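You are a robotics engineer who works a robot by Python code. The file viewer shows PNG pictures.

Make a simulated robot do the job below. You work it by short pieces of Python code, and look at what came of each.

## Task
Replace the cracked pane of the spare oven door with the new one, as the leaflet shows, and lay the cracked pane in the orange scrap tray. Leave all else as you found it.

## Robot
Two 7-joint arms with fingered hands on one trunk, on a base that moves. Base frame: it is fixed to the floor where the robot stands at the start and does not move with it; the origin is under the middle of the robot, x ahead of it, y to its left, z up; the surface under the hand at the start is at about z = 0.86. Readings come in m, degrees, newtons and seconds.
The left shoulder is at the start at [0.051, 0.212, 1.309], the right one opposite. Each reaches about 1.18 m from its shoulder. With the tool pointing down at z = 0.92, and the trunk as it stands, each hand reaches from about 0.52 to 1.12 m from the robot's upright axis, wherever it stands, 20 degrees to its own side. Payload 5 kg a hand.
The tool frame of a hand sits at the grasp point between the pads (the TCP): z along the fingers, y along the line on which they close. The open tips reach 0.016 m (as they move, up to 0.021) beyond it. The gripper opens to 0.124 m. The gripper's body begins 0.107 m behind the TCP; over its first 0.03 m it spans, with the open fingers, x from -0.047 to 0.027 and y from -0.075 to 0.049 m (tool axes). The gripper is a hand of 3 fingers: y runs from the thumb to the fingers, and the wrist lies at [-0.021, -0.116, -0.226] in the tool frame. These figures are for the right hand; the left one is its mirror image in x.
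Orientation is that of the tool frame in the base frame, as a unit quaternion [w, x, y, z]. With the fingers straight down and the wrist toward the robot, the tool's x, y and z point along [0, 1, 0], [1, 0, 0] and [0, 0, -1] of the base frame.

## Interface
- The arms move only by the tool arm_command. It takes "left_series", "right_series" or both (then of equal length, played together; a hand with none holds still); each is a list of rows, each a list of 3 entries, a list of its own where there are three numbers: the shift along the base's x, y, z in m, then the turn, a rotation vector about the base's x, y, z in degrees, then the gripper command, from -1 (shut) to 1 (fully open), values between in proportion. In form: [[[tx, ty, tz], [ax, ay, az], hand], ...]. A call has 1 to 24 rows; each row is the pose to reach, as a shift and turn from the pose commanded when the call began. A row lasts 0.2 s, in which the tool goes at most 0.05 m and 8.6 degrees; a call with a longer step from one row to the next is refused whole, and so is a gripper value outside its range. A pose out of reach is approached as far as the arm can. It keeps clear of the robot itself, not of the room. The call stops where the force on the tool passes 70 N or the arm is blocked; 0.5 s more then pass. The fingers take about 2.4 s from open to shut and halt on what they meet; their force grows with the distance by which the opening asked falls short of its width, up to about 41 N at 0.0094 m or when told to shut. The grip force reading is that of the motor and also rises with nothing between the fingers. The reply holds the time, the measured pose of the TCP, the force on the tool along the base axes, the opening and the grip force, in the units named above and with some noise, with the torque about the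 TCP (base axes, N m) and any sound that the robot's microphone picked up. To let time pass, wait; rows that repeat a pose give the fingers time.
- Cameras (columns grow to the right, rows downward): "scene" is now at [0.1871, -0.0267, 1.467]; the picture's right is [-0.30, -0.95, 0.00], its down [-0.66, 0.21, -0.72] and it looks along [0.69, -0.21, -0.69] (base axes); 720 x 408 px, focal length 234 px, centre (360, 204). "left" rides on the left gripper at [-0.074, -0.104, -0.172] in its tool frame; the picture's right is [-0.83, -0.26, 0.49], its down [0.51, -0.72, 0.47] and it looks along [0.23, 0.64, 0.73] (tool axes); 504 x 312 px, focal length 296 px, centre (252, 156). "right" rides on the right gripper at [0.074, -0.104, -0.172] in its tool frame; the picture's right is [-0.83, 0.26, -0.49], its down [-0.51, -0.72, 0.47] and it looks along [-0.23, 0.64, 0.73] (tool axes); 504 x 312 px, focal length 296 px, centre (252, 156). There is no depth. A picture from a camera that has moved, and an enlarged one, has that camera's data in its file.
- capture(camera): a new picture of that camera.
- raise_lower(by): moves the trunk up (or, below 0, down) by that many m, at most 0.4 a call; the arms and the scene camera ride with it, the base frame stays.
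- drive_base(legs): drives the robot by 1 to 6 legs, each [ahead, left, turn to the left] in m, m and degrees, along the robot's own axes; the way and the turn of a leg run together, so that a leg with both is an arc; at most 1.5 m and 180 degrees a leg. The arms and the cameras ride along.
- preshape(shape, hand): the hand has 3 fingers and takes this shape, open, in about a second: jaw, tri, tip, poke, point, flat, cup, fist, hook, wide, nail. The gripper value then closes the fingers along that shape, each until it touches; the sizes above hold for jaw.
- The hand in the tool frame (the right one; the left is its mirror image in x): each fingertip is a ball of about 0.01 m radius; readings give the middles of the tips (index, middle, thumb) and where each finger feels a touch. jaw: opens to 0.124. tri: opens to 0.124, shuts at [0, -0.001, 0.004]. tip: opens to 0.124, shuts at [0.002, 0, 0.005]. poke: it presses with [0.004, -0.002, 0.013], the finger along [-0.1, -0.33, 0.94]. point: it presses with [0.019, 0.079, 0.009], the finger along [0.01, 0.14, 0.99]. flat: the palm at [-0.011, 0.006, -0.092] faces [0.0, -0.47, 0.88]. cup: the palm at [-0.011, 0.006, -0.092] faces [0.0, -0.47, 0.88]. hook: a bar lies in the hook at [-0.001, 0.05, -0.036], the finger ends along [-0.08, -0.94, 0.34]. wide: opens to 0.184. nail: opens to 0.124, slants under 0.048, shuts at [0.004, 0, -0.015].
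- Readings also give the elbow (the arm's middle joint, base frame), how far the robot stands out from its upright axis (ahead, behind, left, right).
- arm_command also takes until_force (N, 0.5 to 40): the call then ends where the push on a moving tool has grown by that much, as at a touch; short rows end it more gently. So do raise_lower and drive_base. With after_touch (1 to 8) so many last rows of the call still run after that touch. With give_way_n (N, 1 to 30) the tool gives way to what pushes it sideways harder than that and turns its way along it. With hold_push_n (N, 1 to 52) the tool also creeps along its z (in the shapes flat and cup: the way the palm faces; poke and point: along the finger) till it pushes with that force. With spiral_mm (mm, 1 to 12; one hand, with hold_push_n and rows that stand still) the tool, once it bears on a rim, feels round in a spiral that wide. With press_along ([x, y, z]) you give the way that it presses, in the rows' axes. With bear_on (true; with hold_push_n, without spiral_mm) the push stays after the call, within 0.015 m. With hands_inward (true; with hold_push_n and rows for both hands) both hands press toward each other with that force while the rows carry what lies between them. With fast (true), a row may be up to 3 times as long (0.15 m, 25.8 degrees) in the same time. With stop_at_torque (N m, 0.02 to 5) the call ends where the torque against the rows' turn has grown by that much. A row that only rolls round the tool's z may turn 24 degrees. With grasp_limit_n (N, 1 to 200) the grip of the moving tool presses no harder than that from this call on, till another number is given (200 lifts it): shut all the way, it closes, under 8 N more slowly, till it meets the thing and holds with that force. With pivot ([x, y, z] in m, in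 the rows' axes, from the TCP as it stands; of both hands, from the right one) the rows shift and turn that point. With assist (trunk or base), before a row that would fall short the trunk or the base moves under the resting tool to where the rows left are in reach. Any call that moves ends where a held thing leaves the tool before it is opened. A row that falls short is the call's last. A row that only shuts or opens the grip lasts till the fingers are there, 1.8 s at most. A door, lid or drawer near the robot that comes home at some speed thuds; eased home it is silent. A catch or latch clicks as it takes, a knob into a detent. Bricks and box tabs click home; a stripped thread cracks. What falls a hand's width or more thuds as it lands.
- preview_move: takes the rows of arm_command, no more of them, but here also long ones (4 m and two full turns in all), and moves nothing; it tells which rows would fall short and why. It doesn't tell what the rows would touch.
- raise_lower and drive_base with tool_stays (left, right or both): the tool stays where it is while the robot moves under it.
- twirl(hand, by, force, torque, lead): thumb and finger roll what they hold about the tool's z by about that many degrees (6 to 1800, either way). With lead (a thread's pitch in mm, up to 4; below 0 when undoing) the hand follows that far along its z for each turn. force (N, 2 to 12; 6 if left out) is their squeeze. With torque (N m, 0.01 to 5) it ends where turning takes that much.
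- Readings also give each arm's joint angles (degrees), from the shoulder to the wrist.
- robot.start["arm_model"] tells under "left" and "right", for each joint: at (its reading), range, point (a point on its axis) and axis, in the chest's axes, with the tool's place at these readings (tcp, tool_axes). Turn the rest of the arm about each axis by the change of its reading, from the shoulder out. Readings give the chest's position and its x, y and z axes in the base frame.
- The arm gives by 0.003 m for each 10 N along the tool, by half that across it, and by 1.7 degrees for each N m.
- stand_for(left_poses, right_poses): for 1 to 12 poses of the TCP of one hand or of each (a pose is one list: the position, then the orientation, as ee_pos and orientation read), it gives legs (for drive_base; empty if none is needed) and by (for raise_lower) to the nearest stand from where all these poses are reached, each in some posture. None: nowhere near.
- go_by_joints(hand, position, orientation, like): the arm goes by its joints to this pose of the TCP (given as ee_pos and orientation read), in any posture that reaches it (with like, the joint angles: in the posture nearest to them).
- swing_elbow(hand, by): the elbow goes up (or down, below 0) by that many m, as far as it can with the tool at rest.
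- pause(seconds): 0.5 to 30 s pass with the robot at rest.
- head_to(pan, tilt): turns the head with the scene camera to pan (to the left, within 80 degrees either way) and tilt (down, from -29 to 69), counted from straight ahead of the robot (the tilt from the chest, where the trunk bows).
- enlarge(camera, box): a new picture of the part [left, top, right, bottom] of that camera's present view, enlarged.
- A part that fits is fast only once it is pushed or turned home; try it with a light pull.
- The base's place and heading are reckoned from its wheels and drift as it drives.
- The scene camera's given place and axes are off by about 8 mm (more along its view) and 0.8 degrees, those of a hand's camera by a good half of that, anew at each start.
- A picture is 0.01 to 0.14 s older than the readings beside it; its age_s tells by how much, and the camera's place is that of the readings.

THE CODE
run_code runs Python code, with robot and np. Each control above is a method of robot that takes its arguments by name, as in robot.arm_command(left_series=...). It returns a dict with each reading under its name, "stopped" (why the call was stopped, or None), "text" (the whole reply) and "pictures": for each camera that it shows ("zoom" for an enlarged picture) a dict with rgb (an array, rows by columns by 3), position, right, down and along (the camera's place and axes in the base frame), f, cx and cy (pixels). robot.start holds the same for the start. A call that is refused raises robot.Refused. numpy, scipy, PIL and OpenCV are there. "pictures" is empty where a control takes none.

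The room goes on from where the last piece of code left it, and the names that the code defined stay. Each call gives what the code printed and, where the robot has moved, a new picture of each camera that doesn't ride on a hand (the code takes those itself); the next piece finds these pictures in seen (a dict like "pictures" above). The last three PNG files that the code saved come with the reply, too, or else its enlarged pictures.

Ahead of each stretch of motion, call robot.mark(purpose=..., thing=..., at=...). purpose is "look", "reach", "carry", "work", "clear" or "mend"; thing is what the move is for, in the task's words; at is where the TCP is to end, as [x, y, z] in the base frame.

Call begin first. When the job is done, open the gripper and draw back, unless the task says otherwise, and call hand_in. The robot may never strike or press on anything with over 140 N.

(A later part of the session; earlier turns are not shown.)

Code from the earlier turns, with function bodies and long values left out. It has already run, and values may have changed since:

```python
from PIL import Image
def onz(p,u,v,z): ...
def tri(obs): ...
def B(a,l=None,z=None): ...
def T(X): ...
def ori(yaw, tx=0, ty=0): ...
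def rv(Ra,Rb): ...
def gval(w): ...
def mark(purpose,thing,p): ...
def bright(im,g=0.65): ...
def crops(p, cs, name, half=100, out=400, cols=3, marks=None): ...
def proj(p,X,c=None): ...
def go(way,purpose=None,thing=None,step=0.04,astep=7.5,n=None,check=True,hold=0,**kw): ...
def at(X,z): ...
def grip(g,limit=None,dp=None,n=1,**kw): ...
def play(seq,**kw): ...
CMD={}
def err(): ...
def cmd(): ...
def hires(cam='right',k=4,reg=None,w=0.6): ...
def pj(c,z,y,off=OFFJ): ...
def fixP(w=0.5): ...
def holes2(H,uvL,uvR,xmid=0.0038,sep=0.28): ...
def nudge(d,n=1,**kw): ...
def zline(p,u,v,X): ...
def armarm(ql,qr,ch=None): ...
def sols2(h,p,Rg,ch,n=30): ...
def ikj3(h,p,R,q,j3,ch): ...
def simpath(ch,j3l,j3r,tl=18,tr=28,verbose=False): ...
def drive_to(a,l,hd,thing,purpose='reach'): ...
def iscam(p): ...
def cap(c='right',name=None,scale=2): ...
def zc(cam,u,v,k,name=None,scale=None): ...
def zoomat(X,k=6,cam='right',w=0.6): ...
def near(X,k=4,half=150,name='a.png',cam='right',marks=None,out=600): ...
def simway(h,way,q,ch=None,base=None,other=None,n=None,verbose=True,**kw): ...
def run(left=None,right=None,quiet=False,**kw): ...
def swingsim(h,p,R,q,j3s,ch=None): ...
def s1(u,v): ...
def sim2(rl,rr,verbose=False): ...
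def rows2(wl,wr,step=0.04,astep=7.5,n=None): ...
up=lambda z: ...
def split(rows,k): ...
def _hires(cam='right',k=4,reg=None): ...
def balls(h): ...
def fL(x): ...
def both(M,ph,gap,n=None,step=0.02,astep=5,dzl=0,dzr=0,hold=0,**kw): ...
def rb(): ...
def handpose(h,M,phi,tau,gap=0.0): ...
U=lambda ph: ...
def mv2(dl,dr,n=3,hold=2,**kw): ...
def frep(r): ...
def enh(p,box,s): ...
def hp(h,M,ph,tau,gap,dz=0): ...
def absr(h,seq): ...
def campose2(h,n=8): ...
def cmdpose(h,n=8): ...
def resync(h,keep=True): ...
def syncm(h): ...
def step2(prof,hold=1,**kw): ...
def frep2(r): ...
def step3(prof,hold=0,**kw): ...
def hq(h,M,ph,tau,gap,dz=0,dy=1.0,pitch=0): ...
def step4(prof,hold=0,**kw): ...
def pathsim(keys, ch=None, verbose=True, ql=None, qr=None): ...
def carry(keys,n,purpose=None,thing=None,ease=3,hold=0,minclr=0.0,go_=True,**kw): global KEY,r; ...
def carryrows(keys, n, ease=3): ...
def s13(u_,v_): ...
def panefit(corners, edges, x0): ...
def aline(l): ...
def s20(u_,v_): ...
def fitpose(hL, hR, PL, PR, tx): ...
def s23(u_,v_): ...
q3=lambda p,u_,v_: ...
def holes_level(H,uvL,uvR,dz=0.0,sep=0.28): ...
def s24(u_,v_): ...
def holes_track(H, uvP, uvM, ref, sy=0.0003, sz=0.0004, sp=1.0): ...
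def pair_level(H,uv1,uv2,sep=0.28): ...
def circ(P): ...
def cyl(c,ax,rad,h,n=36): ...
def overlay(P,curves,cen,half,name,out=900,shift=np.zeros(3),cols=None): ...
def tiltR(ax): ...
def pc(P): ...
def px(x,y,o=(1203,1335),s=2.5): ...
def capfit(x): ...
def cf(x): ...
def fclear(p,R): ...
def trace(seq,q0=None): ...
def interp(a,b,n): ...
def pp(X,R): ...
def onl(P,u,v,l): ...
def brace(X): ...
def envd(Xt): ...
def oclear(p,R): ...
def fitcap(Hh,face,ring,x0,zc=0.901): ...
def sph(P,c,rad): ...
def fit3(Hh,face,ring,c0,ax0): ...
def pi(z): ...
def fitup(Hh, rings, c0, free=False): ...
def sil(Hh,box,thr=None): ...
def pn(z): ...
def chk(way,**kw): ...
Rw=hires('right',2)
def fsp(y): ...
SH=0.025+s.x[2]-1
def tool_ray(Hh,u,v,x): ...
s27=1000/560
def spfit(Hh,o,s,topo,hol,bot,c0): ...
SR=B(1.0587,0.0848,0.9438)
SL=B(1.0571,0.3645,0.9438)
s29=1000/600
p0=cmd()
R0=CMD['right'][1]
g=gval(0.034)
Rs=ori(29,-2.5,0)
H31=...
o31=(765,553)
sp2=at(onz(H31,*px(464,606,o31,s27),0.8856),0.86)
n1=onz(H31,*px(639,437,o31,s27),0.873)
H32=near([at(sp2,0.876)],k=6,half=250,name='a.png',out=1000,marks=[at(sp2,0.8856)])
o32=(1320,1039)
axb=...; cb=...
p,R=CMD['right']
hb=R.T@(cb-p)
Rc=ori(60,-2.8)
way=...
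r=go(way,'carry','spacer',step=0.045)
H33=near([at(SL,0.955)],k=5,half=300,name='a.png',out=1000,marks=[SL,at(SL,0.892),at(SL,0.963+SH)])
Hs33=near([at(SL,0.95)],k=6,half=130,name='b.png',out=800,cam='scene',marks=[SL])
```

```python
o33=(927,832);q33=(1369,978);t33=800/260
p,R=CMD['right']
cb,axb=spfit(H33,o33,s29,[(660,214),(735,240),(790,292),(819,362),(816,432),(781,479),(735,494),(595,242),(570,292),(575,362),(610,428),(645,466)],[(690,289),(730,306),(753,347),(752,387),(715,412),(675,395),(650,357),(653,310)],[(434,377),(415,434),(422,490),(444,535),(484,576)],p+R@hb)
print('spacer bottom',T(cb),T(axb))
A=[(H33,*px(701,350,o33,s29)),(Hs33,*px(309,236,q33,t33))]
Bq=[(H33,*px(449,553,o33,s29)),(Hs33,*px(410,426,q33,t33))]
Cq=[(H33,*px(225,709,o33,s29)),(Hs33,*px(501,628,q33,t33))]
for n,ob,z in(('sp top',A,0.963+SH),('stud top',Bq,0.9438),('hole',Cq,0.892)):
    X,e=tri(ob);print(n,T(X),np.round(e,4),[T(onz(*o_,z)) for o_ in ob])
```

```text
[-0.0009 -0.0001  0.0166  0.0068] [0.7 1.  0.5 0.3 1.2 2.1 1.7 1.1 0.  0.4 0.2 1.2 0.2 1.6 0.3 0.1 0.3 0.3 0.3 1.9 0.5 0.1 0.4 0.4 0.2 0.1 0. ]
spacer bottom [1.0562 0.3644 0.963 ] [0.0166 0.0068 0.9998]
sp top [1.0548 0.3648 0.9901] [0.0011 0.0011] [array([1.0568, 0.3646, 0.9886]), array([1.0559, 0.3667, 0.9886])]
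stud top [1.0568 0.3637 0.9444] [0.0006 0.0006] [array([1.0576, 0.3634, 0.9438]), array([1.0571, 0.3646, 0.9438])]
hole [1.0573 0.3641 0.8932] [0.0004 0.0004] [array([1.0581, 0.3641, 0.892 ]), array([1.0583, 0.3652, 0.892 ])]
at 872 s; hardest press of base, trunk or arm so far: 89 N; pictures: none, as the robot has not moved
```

```python
p0=cmd();R0=CMD['right'][1];sh=B(0.0016,-0.0008,0)
zs=[0.958,0.953,0.948,0.945,0.9425,0.940,0.936,0.931,0.926,0.921,0.916,0.911,0.906,0.901,0.897,0.894,0.892]
mark('carry','spacer',p0+sh+up(0.892-0.963))
r=play([(p0+sh+up(z-0.963),R0,-1) for z in zs],until_force=3)
print(r['right_fingertips'],T(cmd()+CMD['right'][1]@hb))
H34=near([at(SL,0.915)],k=5,half=300,name='a.png',out=900,marks=[SL,at(SL,0.892)])
Hh=hires('scene',6,[355,190,475,220]);crops(Hh,[(2250,1215),(2710,1225)],'b.png',half=80,out=640,cols=2)
```

```text
right t 874.3 T [1.0657 0.3631 0.9351] yaw 60.05 z [ 0.022  0.045 -0.999] F [-0.2 -0.4  0.2] M [0. 0. 0.] w 0.0167 gf 9.3 q [93.7, 14.3, -81.2, 66.3, 65.6, -48.5, 12.8] clr (0.028, 'hand', 'wall') stop stopped in row 10 (right hand): the force on the tool changed by as much as was asked; the commanded pose now lies on the row's line, as far along as the tool got
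  extra {'right_touch': [[0.0082, 0.0109, -0.0152], None, [0.007, -0.0127, -0.0158]], 'stopped in row 10 (right hand)': "the force on the tool changed by as much as was asked; the commanded pose now lies on the row's line, as far along as the tool got"}
[[0.0057, 0.0168, -0.014], [-0.013, -0.0035, -0.0719], [0.0044, -0.0208, -0.0174]] [1.0587 0.3642 0.9301]
a.png origins [(891, 846)] scale 1.5
b.png origins [(2170, 1135), (2630, 1145)] scale 4.0
at 874 s; hardest press of base, trunk or arm so far: 89 N; pictures: scene, a.png, b.png
```

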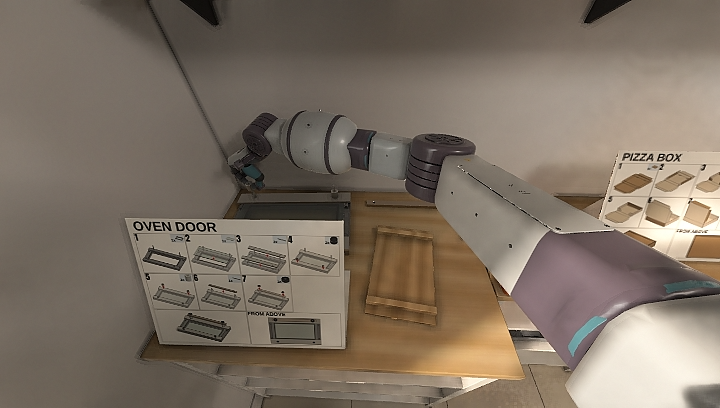

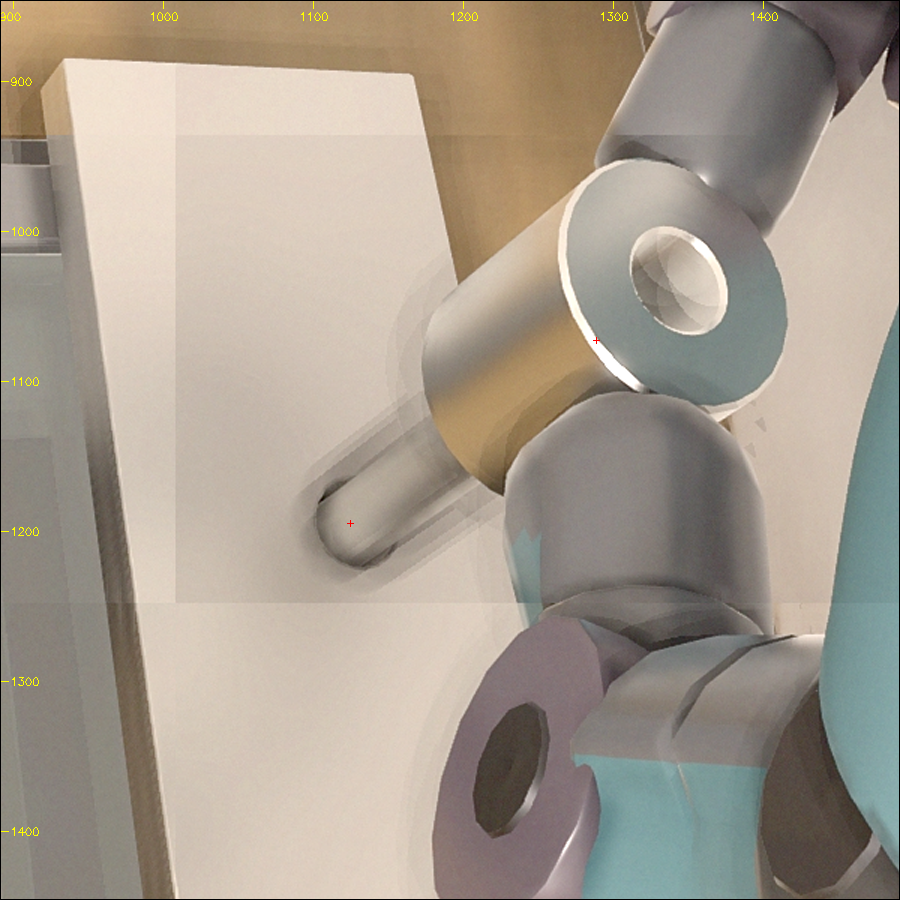

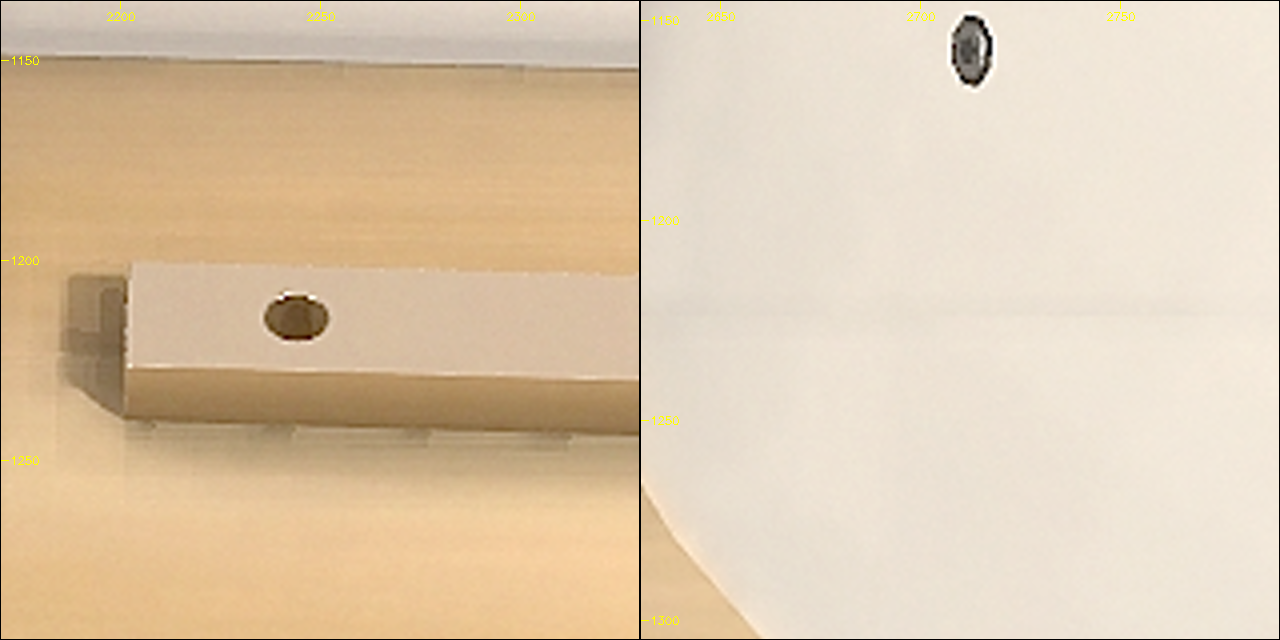

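```python
p0=cmd();R0=CMD['right'][1];sh=B(-0.0008,0.0001,0)
zs=[0.927,0.922,0.917,0.912,0.907,0.902,0.898,0.8945,0.892]
mark('carry','spacer',p0+sh+up(0.892-0.9301))
r=play([(p0+sh+up(z-0.9301),R0,-1) for z in zs],until_force=4)
print(r['right_fingertips'],T(cmd()+CMD['right'][1]@hb))
H34=near([at(SL,0.915)],k=5,half=300,name='a.png',out=900,marks=[SL,at(SL,0.892)])
```

```text
right t 876.6 T [1.0635 0.3616 0.8972] yaw 59.94 z [ 0.023  0.047 -0.999] F [ 1.5 -2.6  1.2] M [0.05 0.06 0.02] w 0.0167 gf 9.1 q [91.1, 13.7, -81.3, 64.5, 64.3, -46.3, 11.9] clr (0.029, 'hand', 'wall') stop None
  extra {'right_touch': [[0.0066, 0.0105, -0.0147], None, [0.0059, -0.0131, -0.0153]]}
[[0.0057, 0.0168, -0.014], [-0.013, -0.0035, -0.0719], [0.0033, -0.021, -0.0168]] [1.0579 0.3643 0.892 ]
a.png origins [(1033, 744)] scale 1.5
at 877 s; hardest press of base, trunk or arm so far: 89 N; pictures: scene, a.png
```

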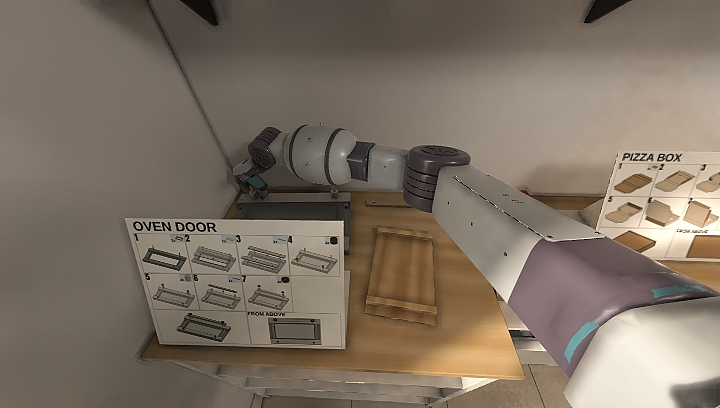

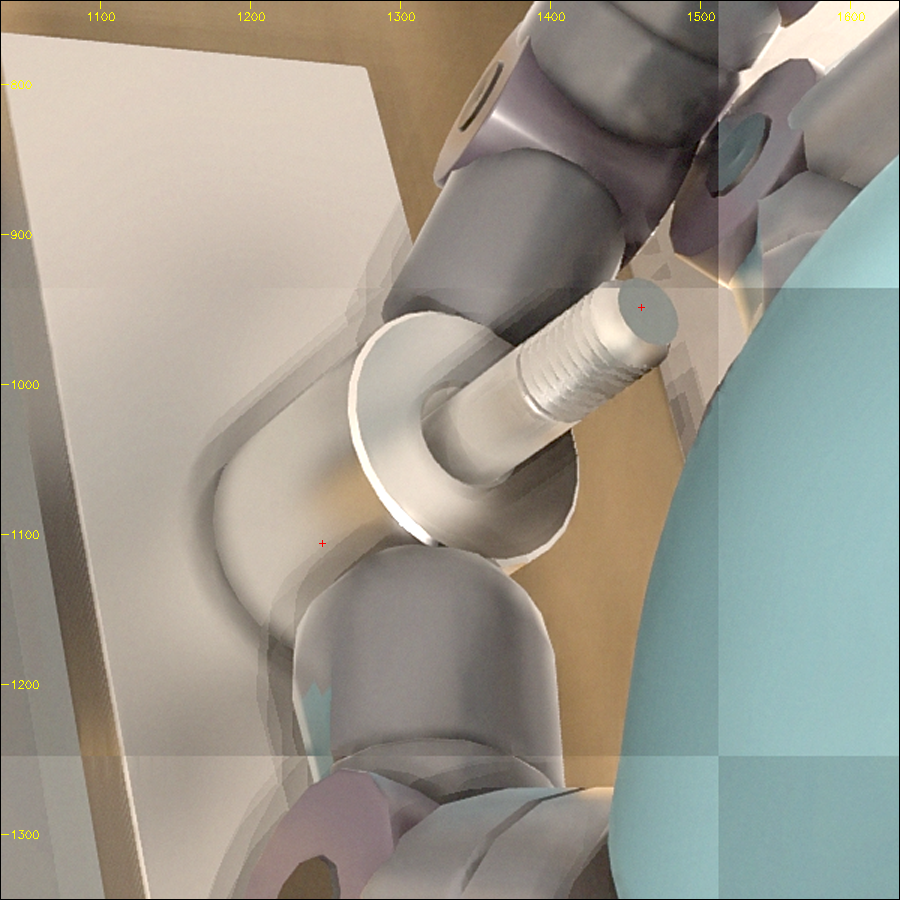

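```python
import linecache,re
ks=sorted([k for k in linecache.cache if k.startswith('code')],key=lambda k:int(k[4:]))
print(len(ks),ks[0],ks[-1])
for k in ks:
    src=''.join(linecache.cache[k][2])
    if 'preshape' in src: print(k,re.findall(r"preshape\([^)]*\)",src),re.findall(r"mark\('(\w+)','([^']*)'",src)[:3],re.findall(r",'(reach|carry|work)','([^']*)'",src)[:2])
```

```text
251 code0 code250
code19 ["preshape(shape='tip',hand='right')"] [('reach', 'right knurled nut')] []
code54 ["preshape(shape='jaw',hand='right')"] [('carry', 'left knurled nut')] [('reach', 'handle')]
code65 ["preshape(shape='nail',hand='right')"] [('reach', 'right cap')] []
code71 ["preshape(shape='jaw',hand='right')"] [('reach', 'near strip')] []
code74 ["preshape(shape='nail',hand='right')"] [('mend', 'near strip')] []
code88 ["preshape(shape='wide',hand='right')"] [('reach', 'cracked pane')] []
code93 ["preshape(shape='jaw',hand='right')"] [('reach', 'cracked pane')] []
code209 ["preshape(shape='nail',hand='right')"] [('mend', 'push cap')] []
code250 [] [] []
at 877 s; hardest press of base, trunk or arm so far: 89 N; pictures: none, as the robot has not moved
```

```python
hl=onz(Hh,2244,1214,0.872);print(T(hl))
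e1=onz(Hh,2203,1226.5,0.872);e2=onz(Hh,2330,1230,0.872);f1=onz(Hh,2203,1200.5,0.872);d=T(e2-e1);print('yaw',np.degrees(np.arctan2(d[0],-d[1])),'width',T(f1-e1))
hc=at(hl+B(0.001,0.001,0)+B(-0.14*np.sin(np.radians(3)),-0.14,0),0.86);print(T(hc))
p0=cmd();R0=CMD['right'][1];g=gval(0.034)
Rh=ori(-3,-3.2)
mark('clear','spacer',p0+up(0.055))
r=play([(p0-up(0.0005),R0,g)],quiet=True)
way=[(p0+up(0.05)+B(-0.001,0,0),R0,g),(p0+up(0.068)+B(-0.03,-0.06,0),ori(52,-3),g),(B(1.0,0.05,0.975),ori(25,-3),g),(pp(at(hc,0.935)+B(-0.012,0.04,0),Rh)[0],Rh,g),(pp(at(hc,0.897)+B(-0.004,0,0),Rh)[0],Rh,g)]
chk(way)
```

```text
[ 1.0468 -0.0541  0.872 ]
yaw -2.960142986453745 width [ 0.0219 -0.0006  0.    ]
[ 1.0405 -0.1931  0.86  ]
18 (((-0.027, 'fore', 'brace'), 37, np.float64(0.0)), 28, np.float64(0.0), array([ 79.,  69., -79., 112.,  32., -65.,  80.]))
[('leaf', 0.086, 'cam'), ('brace', -0.03, 'th3'), ('lwall', 0.051, 'idx2')] (-0.03, 'th3', 'brace')
at 878 s; hardest press of base, trunk or arm so far: 89 N; pictures: scene
```

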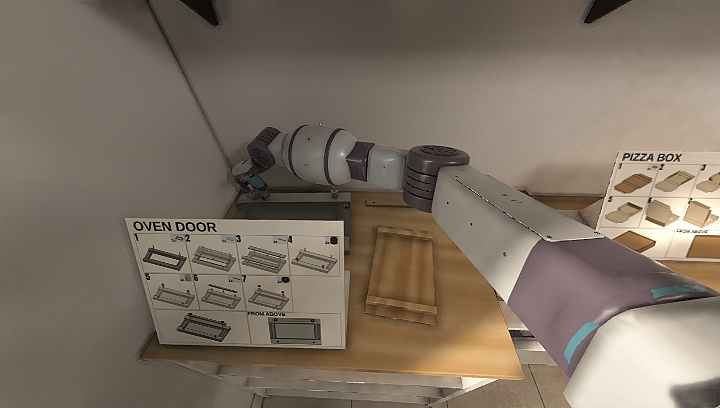

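```python
BR=[(np.array([0.7806,0.1072,0.864]),np.array([0.7323,0.1072,1.0302])),(np.array([0.7857,0.3628,0.864]),np.array([0.7297,0.3628,1.0561]))]
def brace(X):
    out=[]
    for b,e in BR:
        d=np.array([e[0]-b[0],e[2]-b[2]]);d/=np.linalg.norm(d);n=np.array([d[1],-d[0]])
        s=np.maximum((X[:,0]-b[0])*n[0]+(X[:,2]-b[2])*n[1],X[:,2]-1.1)
        out.append(np.sqrt(np.maximum(s,0)**2+(X[:,1]-b[1])**2))
    return np.minimum(*out)
chk(way)
r=go(way,'reach','handle',step=0.04)
print(r['right_fingertips'],err())
H35=hires('right',3);Image.fromarray(bright(H35['rgb'])).save('r.png')
Hs35=hires('scene',6,[235,150,480,225]);Image.fromarray(bright(Hs35['rgb'][900:1350,1410:2880])).save('b.png')
```

```text
18 (((0.027, 'hand', 'wall'), 32, np.float64(0.0)), 28, np.float64(0.0), array([ 79.,  69., -79., 112.,  32., -65.,  80.]))
[('leaf', 0.086, 'cam'), ('brace', 0.133, 'cam'), ('lwall', 0.051, 'idx2')] (0.014, 'idx2', 'wall')
right t 882.2 T [ 1.0391 -0.1991  0.8816] yaw -3.17 z [ 0.057 -0.003 -0.998] F [-0.1  0.4 -0.6] M [-0.02  0.01 -0.01] w 0.0341 gf 0.0 q [78.9, 69.0, -79.5, 112.3, 31.8, -64.4, 79.9] clr (0.028, 'hand', 'wall') stop None
[[0.0045, 0.0267, -0.0133], [-0.0126, -0.0048, -0.0565], [0.0032, -0.0277, -0.0157]] ('read', array([-0.6, -1.6, -0.1]), array([ 0.02, -0.06, -0.17]), 'cam', array([-0.4, -1.4, -0.6]), array([ 0.02,  0.02, -0.06]))
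at 882 s; hardest press of base, trunk or arm so far: 89 N; pictures: scene, r.png, b.png
```

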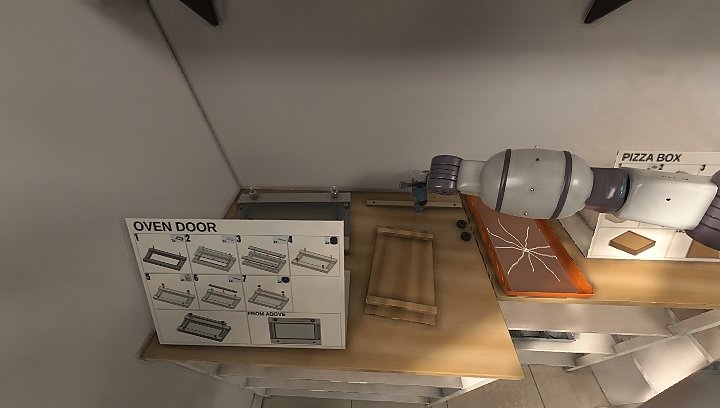

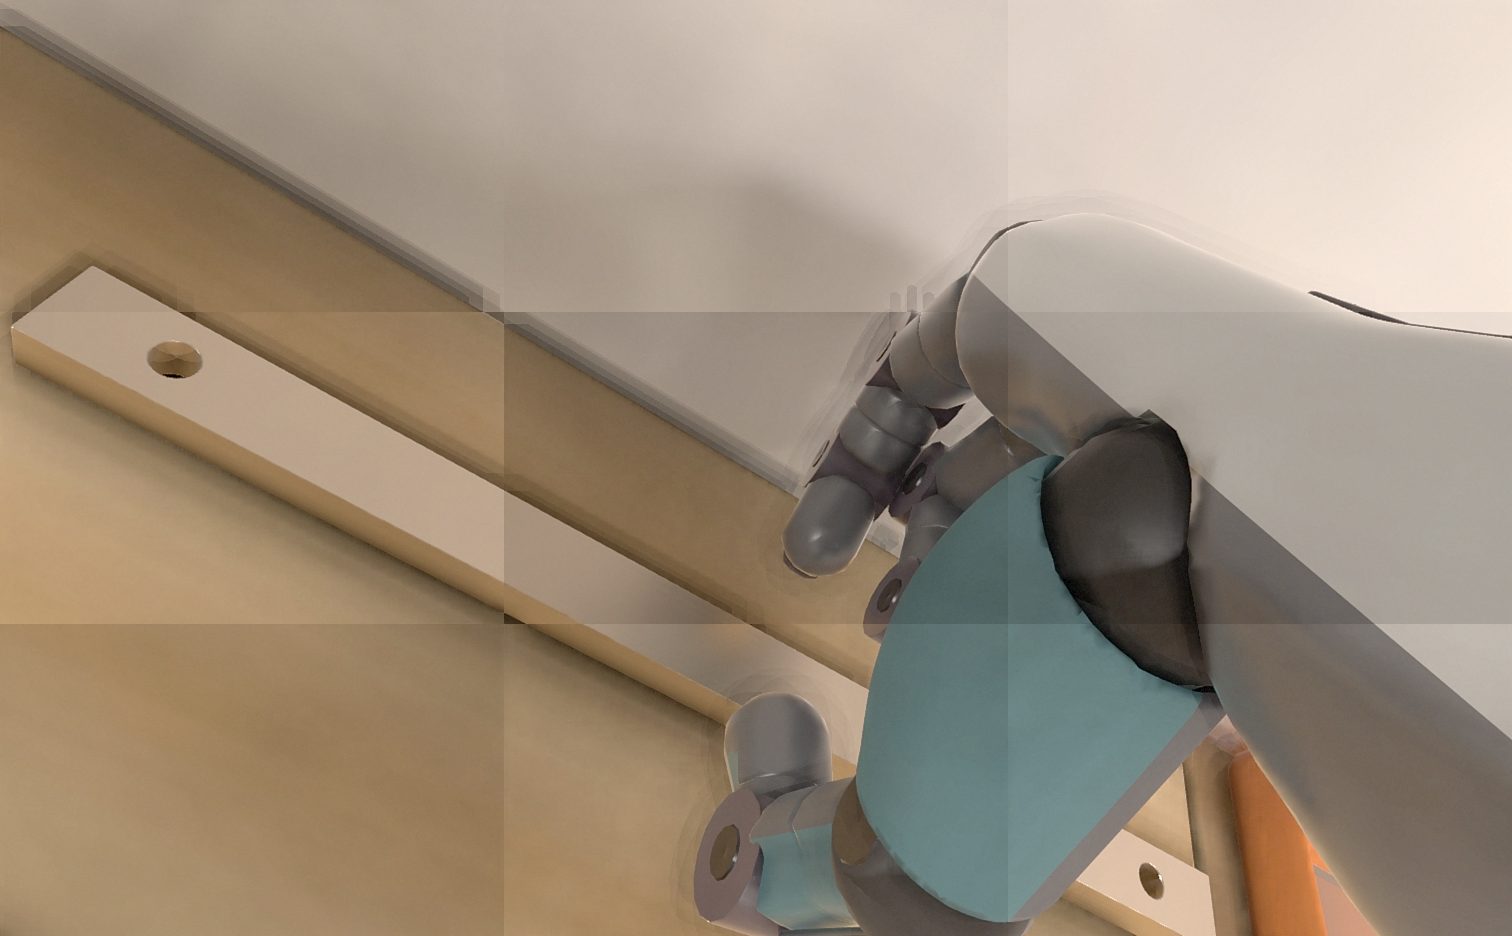

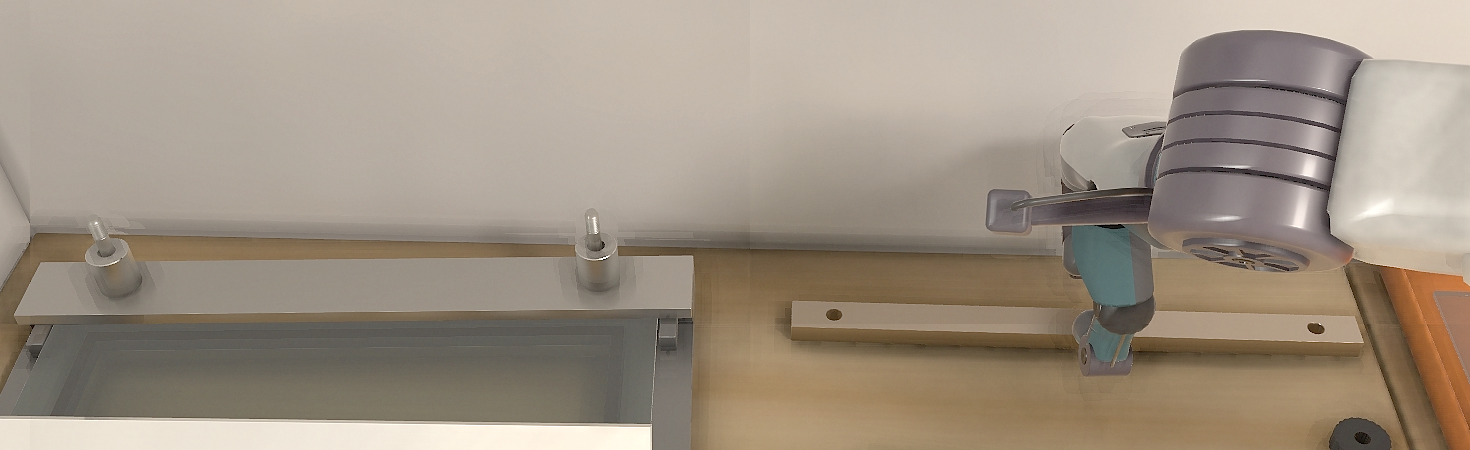

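```python
hL=onz(H35,175,359.5,0.872);hR=onz(H35,1151.5,881,0.872);print(T(hL),T(hR),np.linalg.norm(hL-hR))
a_,b_=pair_level(H35,(175,359.5),(1151.5,881));print(T(a_),T(b_))
print('scene',T(onz(Hs35,1410+834,900+315,0.872)),T(onz(Hs35,1410+1315.5,900+328.5,0.872)))
print('corners',T(onz(H35,93,266,0.872)),T(onz(H35,12,328,0.872)),T(onz(H35,15,362,0.86)),'wall',T(onz(H35,700,450,0.86)),T(onz(H35,300,202,0.86)))
```

```text
[ 1.0478 -0.0515  0.872 ] [ 1.0324 -0.3313  0.872 ] 0.280192555959403
[ 1.0477 -0.0515  0.8721] [ 1.0323 -0.3311  0.8721]
scene [ 1.0463 -0.0541  0.872 ] [ 1.0315 -0.3346  0.872 ]
corners [ 1.06   -0.0273  0.872 ] [ 1.038  -0.0264  0.872 ] [ 1.0385 -0.0258  0.86  ] wall [ 1.1079 -0.1701  0.86  ] [ 1.1184 -0.0426  0.86  ]
at 882 s; hardest press of base, trunk or arm so far: 89 N; pictures: none, as the robot has not moved
```

```python
hc=(hL+hR)/2+B(0,-0.0005,0)
pinch=np.array([0.0045,-0.0025,-0.0155])
Rh=ori(-3.15,-3.2)
mark('reach','handle',pp(at(hc,0.870),Rh)[0])
r=play([(*pp(at(hc,z)+B(-0.002,0,0),Rh),gval(0.034)) for z in (0.892,0.887,0.882,0.877,0.874,0.872,0.8707,0.8695,0.8683)],until_force=2.5)
print(r['right_fingertips'],[T(b).round(4) for b in balls('right')])
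if max(b[2] for b in (balls('right')[0],balls('right')[2]))<0.873:
    r=grip(-1,limit=14,dp=B(0.0015,0,0),n=5)
    print(r['right_fingertips'],[T(b).round(4) for b in balls('right')])
H36=near([at(hc,0.868)],k=5,half=250,name='a.png',out=900,marks=[at(hc,0.872)])
```

```text
right t 884.5 T [ 1.0402 -0.1972  0.8562] yaw -3.17 z [ 0.057 -0.003 -0.998] F [0.2 0.6 0.6] M [0.04 0.02 0.03] w 0.0341 gf 0.1 q [76.8, 67.7, -79.7, 110.4, 29.6, -63.1, 81.0] clr (0.026, 'hand', 'wall') stop stopped in row 9 (right hand): the force on the tool changed by as much as was asked; the commanded pose now lies on the row's line, as far along as the tool got
  extra {'right_touch': [None, None, [0.0025, -0.0278, -0.0063]], 'stopped in row 9 (right hand)': "the force on the tool changed by as much as was asked; the commanded pose now lies on the row's line, as far along as the tool got"}
[[0.0045, 0.0267, -0.0133], [-0.0126, -0.0048, -0.0565], [0.0028, -0.0282, -0.0168]] [array([ 1.0663, -0.1941,  0.871 ]), array([ 1.0315, -0.2093,  0.9123]), array([ 1.0113, -0.1928,  0.8714])]
right t 886.0 T [ 1.0424 -0.197   0.8552] yaw -3.17 z [ 0.057 -0.003 -0.998] F [-0.5 -0.2  0.9] M [-0.03  0.02 -0.04] w 0.0171 gf 14.1 q [76.8, 67.6, -79.7, 110.3, 29.6, -63.1, 81.0] clr (0.026, 'hand', 'wall') stop None
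  extra {'right_mean force': [-0.11, -0.18, 0.1], 'right_touch': [[0.0047, 0.0096, -0.0134], None, [0.0033, -0.0123, -0.0165]]}
[[0.0058, 0.0156, -0.0149], [-0.0133, -0.0069, -0.0602], [0.0026, -0.0211, -0.0166]] [array([ 1.0574, -0.192 ,  0.871 ]), array([ 1.0313, -0.2098,  0.9149]), array([ 1.0205, -0.1932,  0.8706])]
a.png origins [(1069, 823)] scale 1.8
at 886 s; hardest press of base, trunk or arm so far: 89 N; pictures: scene, a.png
```

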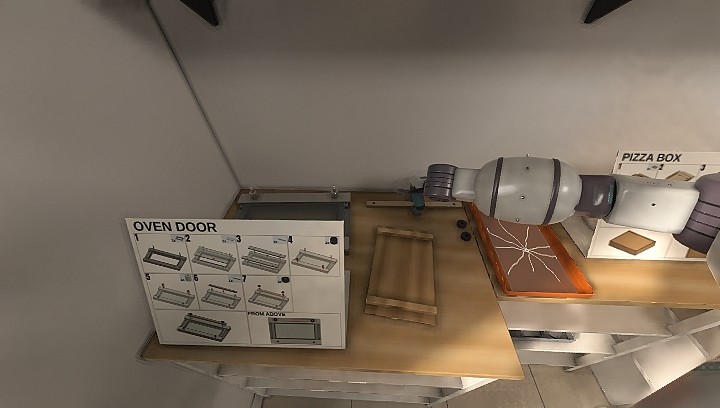

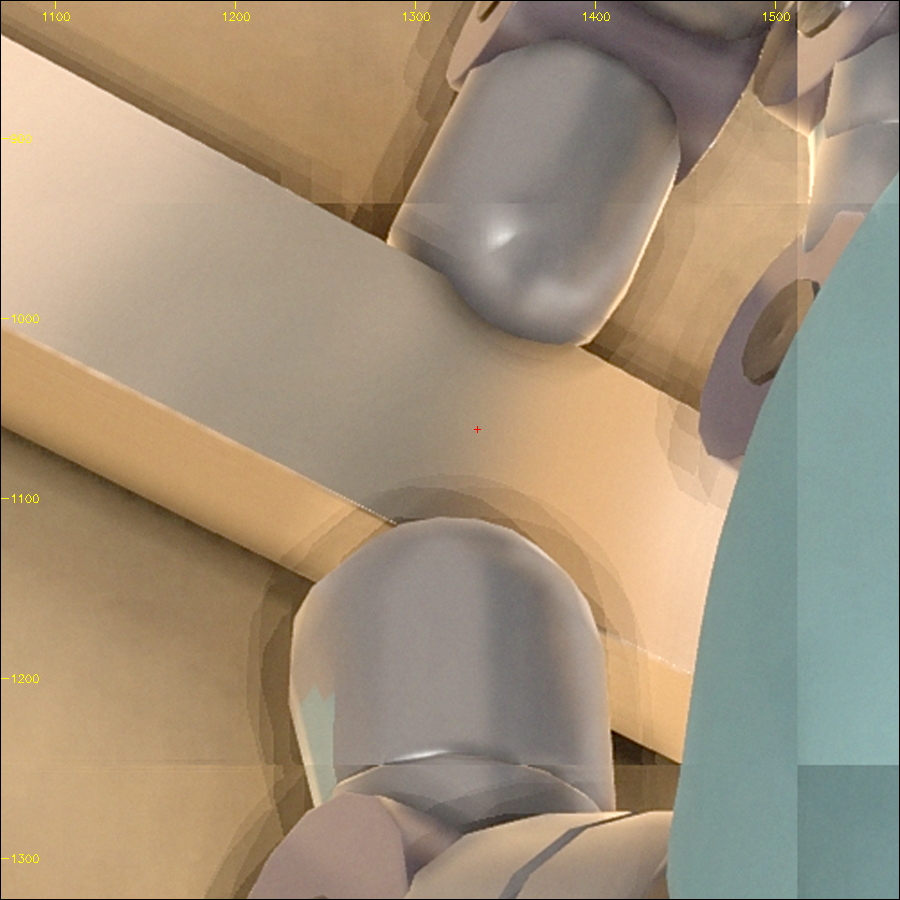

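```python
def hpic(Xs,name,k=5,half=70):
    Hh=near(Xs,k=k,half=half,name=name,out=560);return Hh
H37=hpic([hL,hR],'a.png')
p37=CMD['right']
mark('carry','handle',cmd()+up(0.02))
r=play([(p37[0]+up(z)+B(-0.1*z,0,0),p37[1],-1) for z in (0.002,0.006,0.012,0.02)])
print(r['right_fingertips'])
d_=up(0.02)+B(-0.002,0,0)
H38=hpic([hL+d_,hR+d_],'b.png')
```

```text
a.png origins [(228, 418), (2003, 1400)] scale 4.0
right t 887.4 T [ 1.0415 -0.1974  0.8773] yaw -3.17 z [ 0.058 -0.001 -0.998] F [-0.3  0.1 -1. ] M [-0.02 -0.02  0.01] w 0.0145 gf 14.2 q [77.8, 68.4, -78.6, 111.8, 31.2, -64.5, 79.8] clr (0.027, 'hand', 'wall') stop None
  extra {'right_touch': [[0.0033, 0.0091, -0.0134], None, [0.002, -0.013, -0.0137]]}
[[0.005, 0.0157, -0.0147], [-0.0132, -0.0018, -0.0703], [0.003, -0.0211, -0.0155]]
b.png origins [(223, 423), (1999, 1401)] scale 4.0
at 887 s; hardest press of base, trunk or arm so far: 89 N; pictures: scene, a.png, b.png
```

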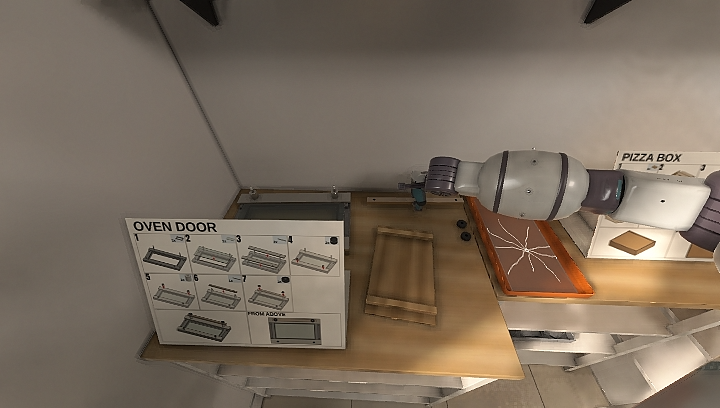

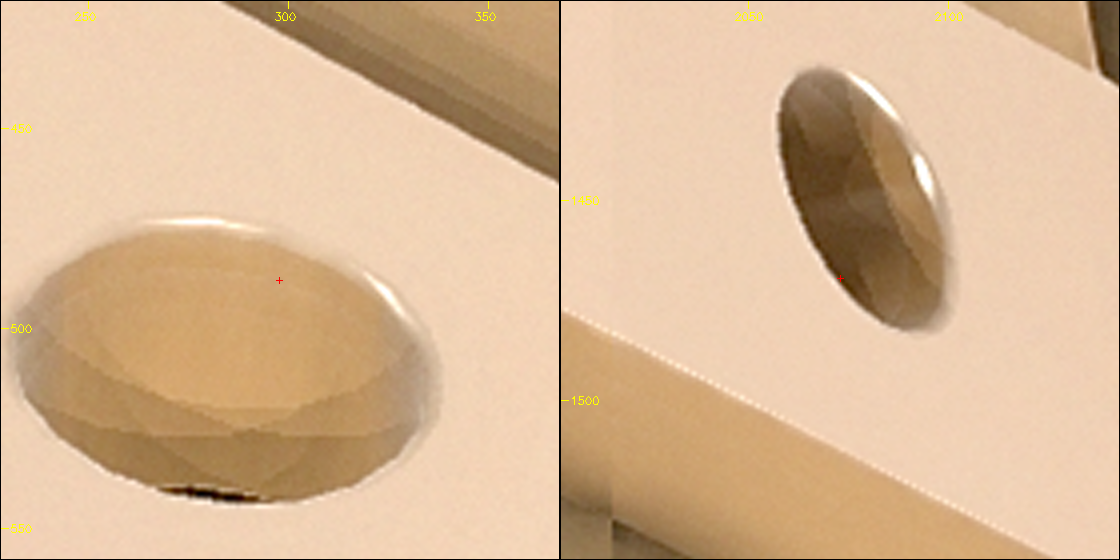

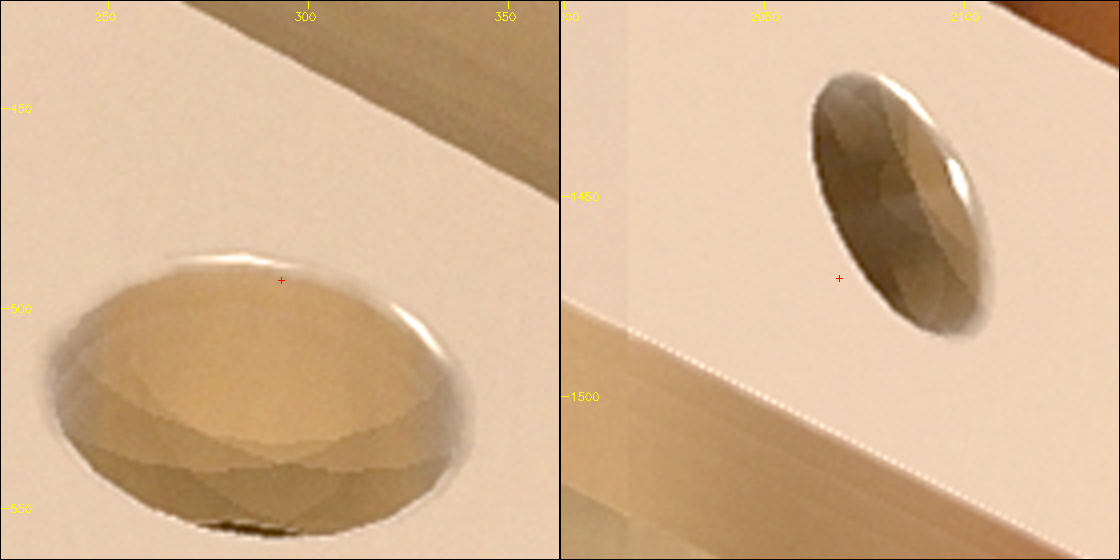

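```python
H39=near([at(hc,0.868)+d_+B(0.0005,0,0)],k=5,half=250,name='a.png',out=900,marks=[at(hc,0.872)+d_])
uL37,uR37=(283.7,508),(2079.5,1450);uL38,uR38=(287.5,522),(2084.5,1452.5)
print([T(onz(H37,*u,0.872)) for u in(uL37,uR37)],[T(x) for x in pair_level(H37,uL37,uR37)])
print([T(x) for x in pair_level(H38,uL38,uR38)])
Hs38=hires('scene',6,[355,185,475,215]);crops(Hs38,[proj(Hs38,hL+d_),proj(Hs38,hR+d_)],'b.png',half=60,out=480,cols=2)
```

```text
a.png origins [(1065, 822)] scale 1.8
[array([ 1.0445, -0.052 ,  0.872 ]), array([ 1.0362, -0.3337,  0.872 ])] [array([ 1.0437, -0.0524,  0.873 ]), array([ 1.0355, -0.3323,  0.873 ])]
[array([ 1.0407, -0.0538,  0.8935]), array([ 1.0337, -0.3337,  0.8935])]
b.png origins [(2181, 1131), (2670, 1145)] scale 4.0
at 887 s; hardest press of base, trunk or arm so far: 89 N; pictures: a.png, b.png
```

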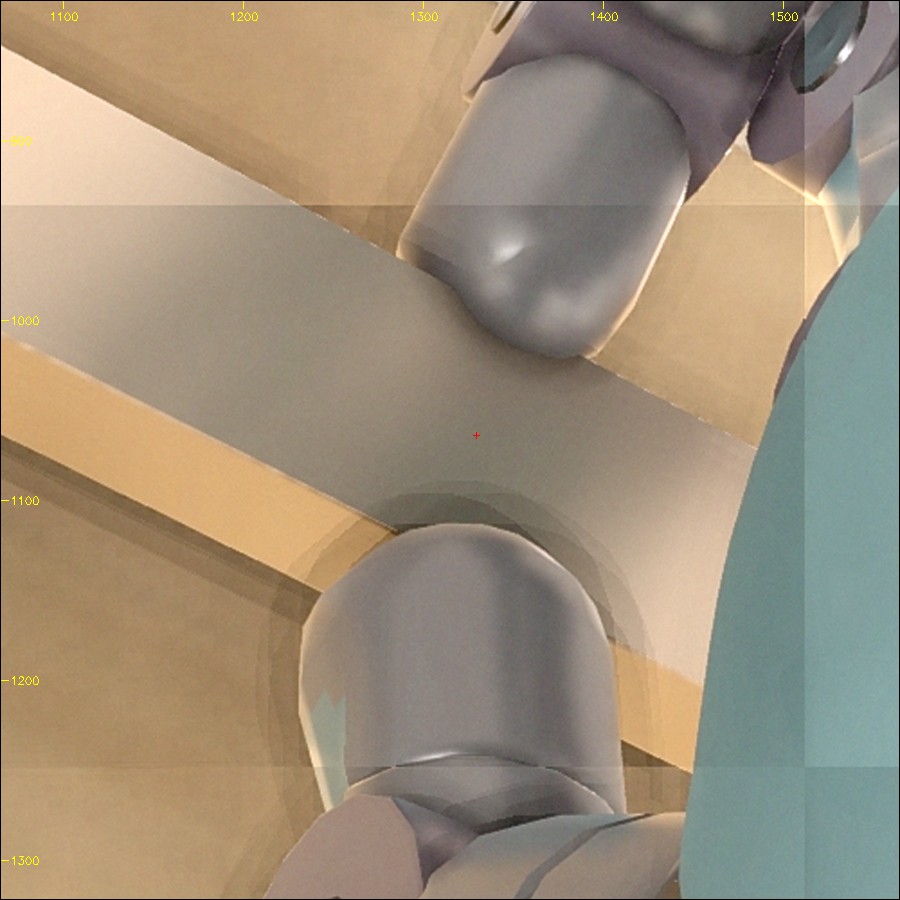

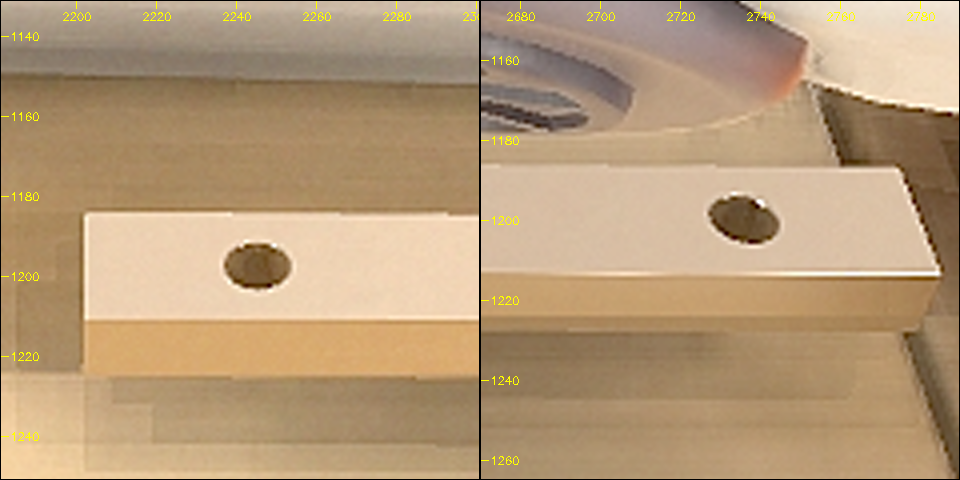

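```python
tL,e_1=tri([(H38,*uL38),(Hs38,2245.3,1197.3)]);tR,e_2=tri([(H38,*uR38),(Hs38,2736,1199.7)]);print(T(tL),T(tR),e_1,e_2)
bL,_=tri([(H35,175,359.5),(Hs35,1410+834,900+315)]);bR,_=tri([(H35,1151.5,881),(Hs35,1410+1315.5,900+328.5)]);print('on table',T(bL),T(bR))
p,R=CMD['right'];wL,wR=pair_level(H38,uL38,uR38);htL,htR=R.T@(wL-p),R.T@(wR-p);print(htL,htR)
SR=B(1.0592,0.0843,0.9438);SL=B(1.0577,0.3641,0.9438)
pH,RH=fitpose(htL,htR,at(SL,0.968),at(SR,0.968),-3.2);print(T(pH),T(rv(R,RH)))
way=[(p+up(0.05)+B(-0.012,0.0,0),None,None),(at(p,pH[2]+0.008)+B(-0.012,0.05,0),None,None),(pH+up(0.008)+B(-0.008,-0.06,0),RH,None),(pH,RH,None)]
chk(way,step=0.035)
r=go(way,'carry','handle',step=0.035)
print(r['right_fingertips'],err())
p,R=CMD['right']
H40=near([p+R@htL,p+R@htR],k=5,half=140,name='a.png',out=700,marks=[p+R@htL,p+R@htR,SL,SR])
Hs40=near([at(SL,0.945),at(SR,0.945)],k=6,half=70,name='b.png',out=700,cam='scene',marks=[p+R@htL,p+R@htR,SL,SR])
```

```text
[ 1.041  -0.0537  0.8924] [ 1.0348 -0.3361  0.892 ] [0.0005359128922713387, 0.0005359128922713401] [0.00010758656681886053, 0.00010758656681878716]
on table [ 1.0446 -0.0533  0.875 ] [ 1.0351 -0.3366  0.8679]
[ 0.1434 -0.0068 -0.0172] [-0.1365  0.0015 -0.0167]
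[1.062  0.2207 0.9512] [-0.0001 -0.0057  1.7537]
15 (((0.021, 'hand', 'wall'), 28, np.float64(0.0)), 27, np.float64(0.0), array([ 90.,  22., -79.,  87.,  32., -87.,  83.]))
[('leaf', 0.142, 'cam'), ('brace', 0.187, 'cam'), ('lwall', 0.146, 'cam')] (0.008, 'idx2', 'wall')
right t 890.9 T [1.0621 0.2191 0.9503] yaw -1.44 z [ 0.06  -0.007 -0.998] F [ 0.  -0.7 -2.2] M [-0.01 -0.    0.  ] w 0.0144 gf 13.6 q [90.1, 22.4, -78.7, 87.6, 31.3, -87.4, 82.9] clr (0.022, 'hand', 'wall') stop None
  extra {'right_touch': [[0.0037, 0.0088, -0.0134], None, [0.0018, -0.0126, -0.0151]]}
[[0.005, 0.0157, -0.0147], [-0.0132, -0.0018, -0.0703], [0.0031, -0.0207, -0.0167]] ('read', array([ 0.1, -1.6, -0.9]), array([-0.33, -0.24, -0.07]), 'cam', array([-0.2, -2.4, -2.4]), array([-0.38, -0.03, -0.06]))
a.png origins [(145, 368), (1941, 1308)] scale 2.5
b.png origins [(1434, 1045), (1931, 1039)] scale 5.0
at 891 s; hardest press of base, trunk or arm so far: 89 N; pictures: scene, a.png, b.png
```

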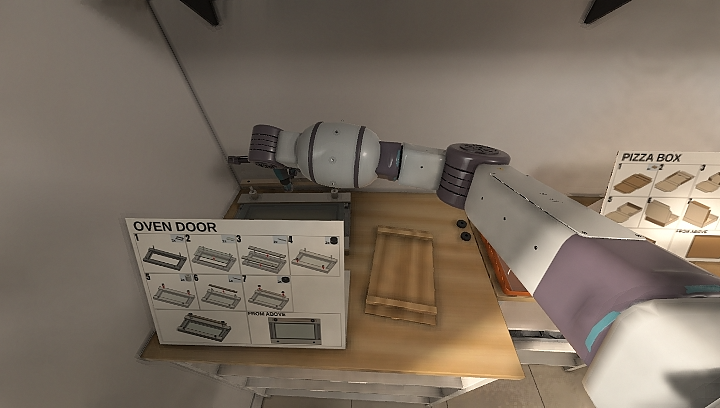

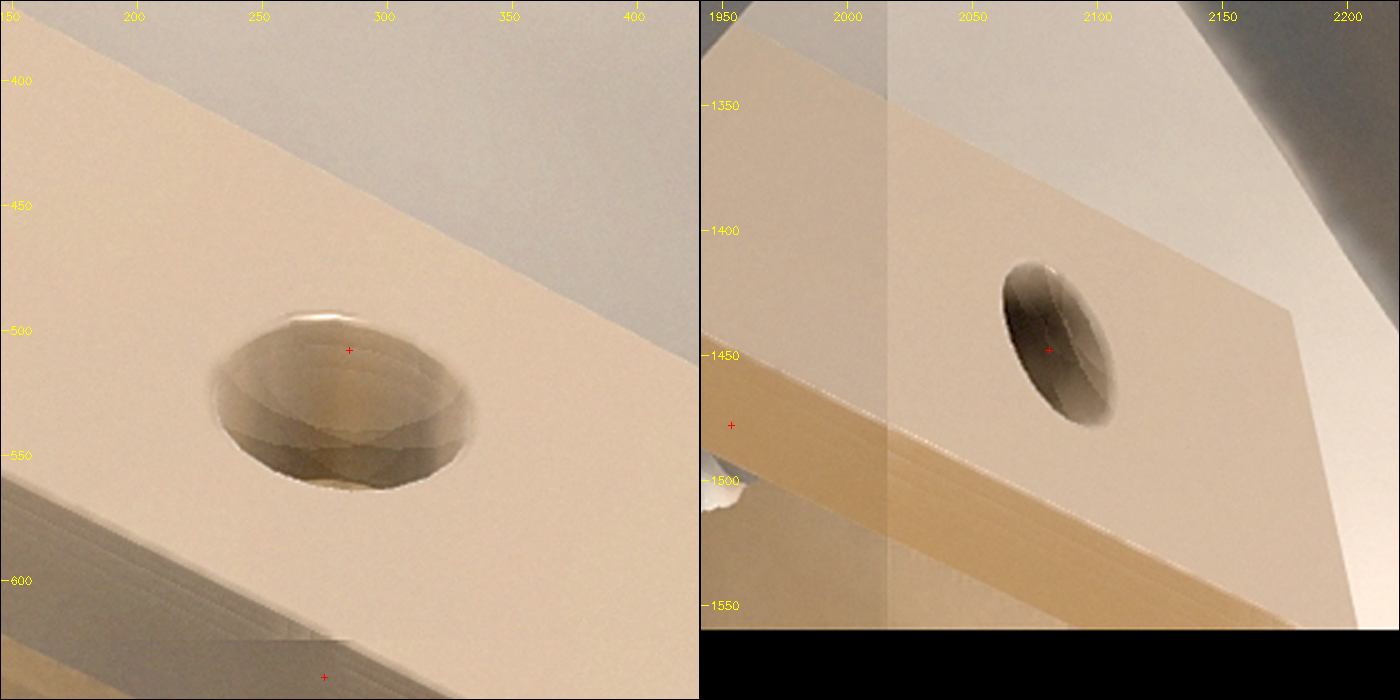

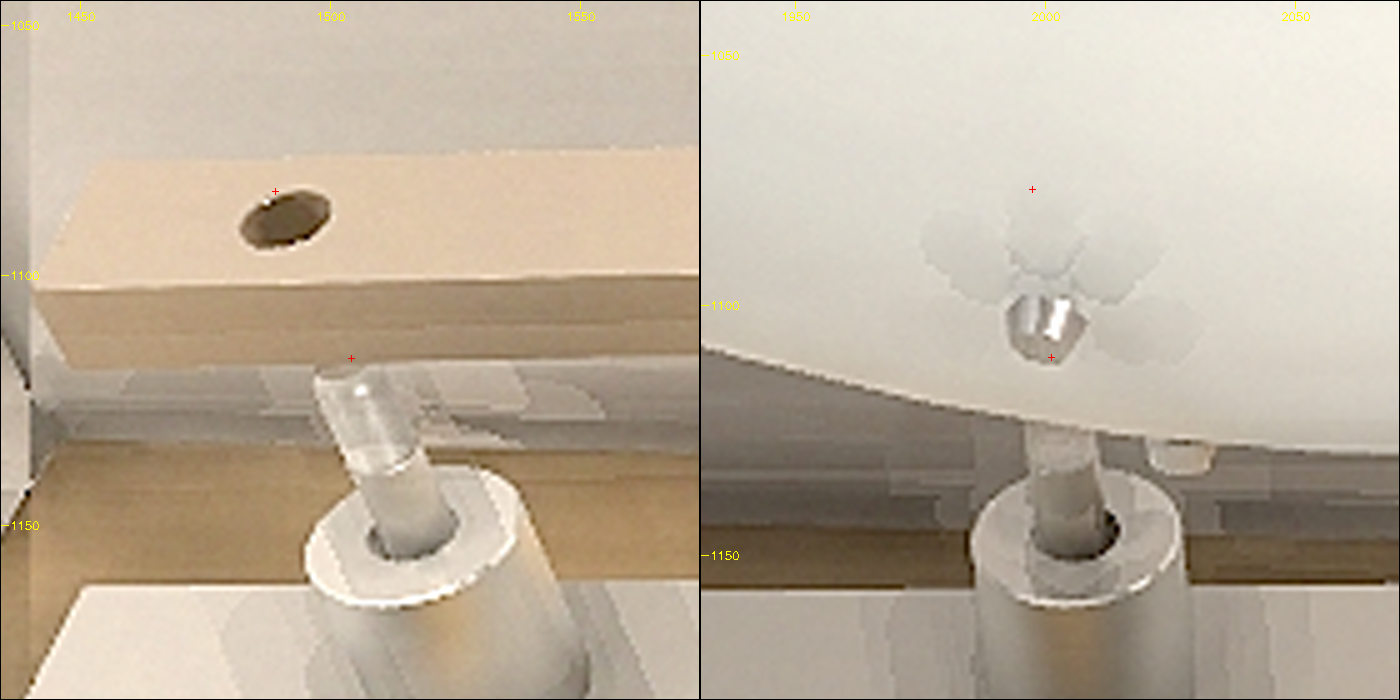

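```python
H41=near([at(SL,0.925),at(SR,0.925)],k=5,half=200,name='a.png',out=800,marks=[SL,SR,at(SL,0.9176),at(SR,0.9176)])
Hx=hires('right',3);Image.fromarray(bright(Hx['rgb'])).save('r.png')
```

```text
a.png origins [(67, 524), (1666, 1299)] scale 2.0
at 891 s; hardest press of base, trunk or arm so far: 89 N; pictures: a.png, r.png
```

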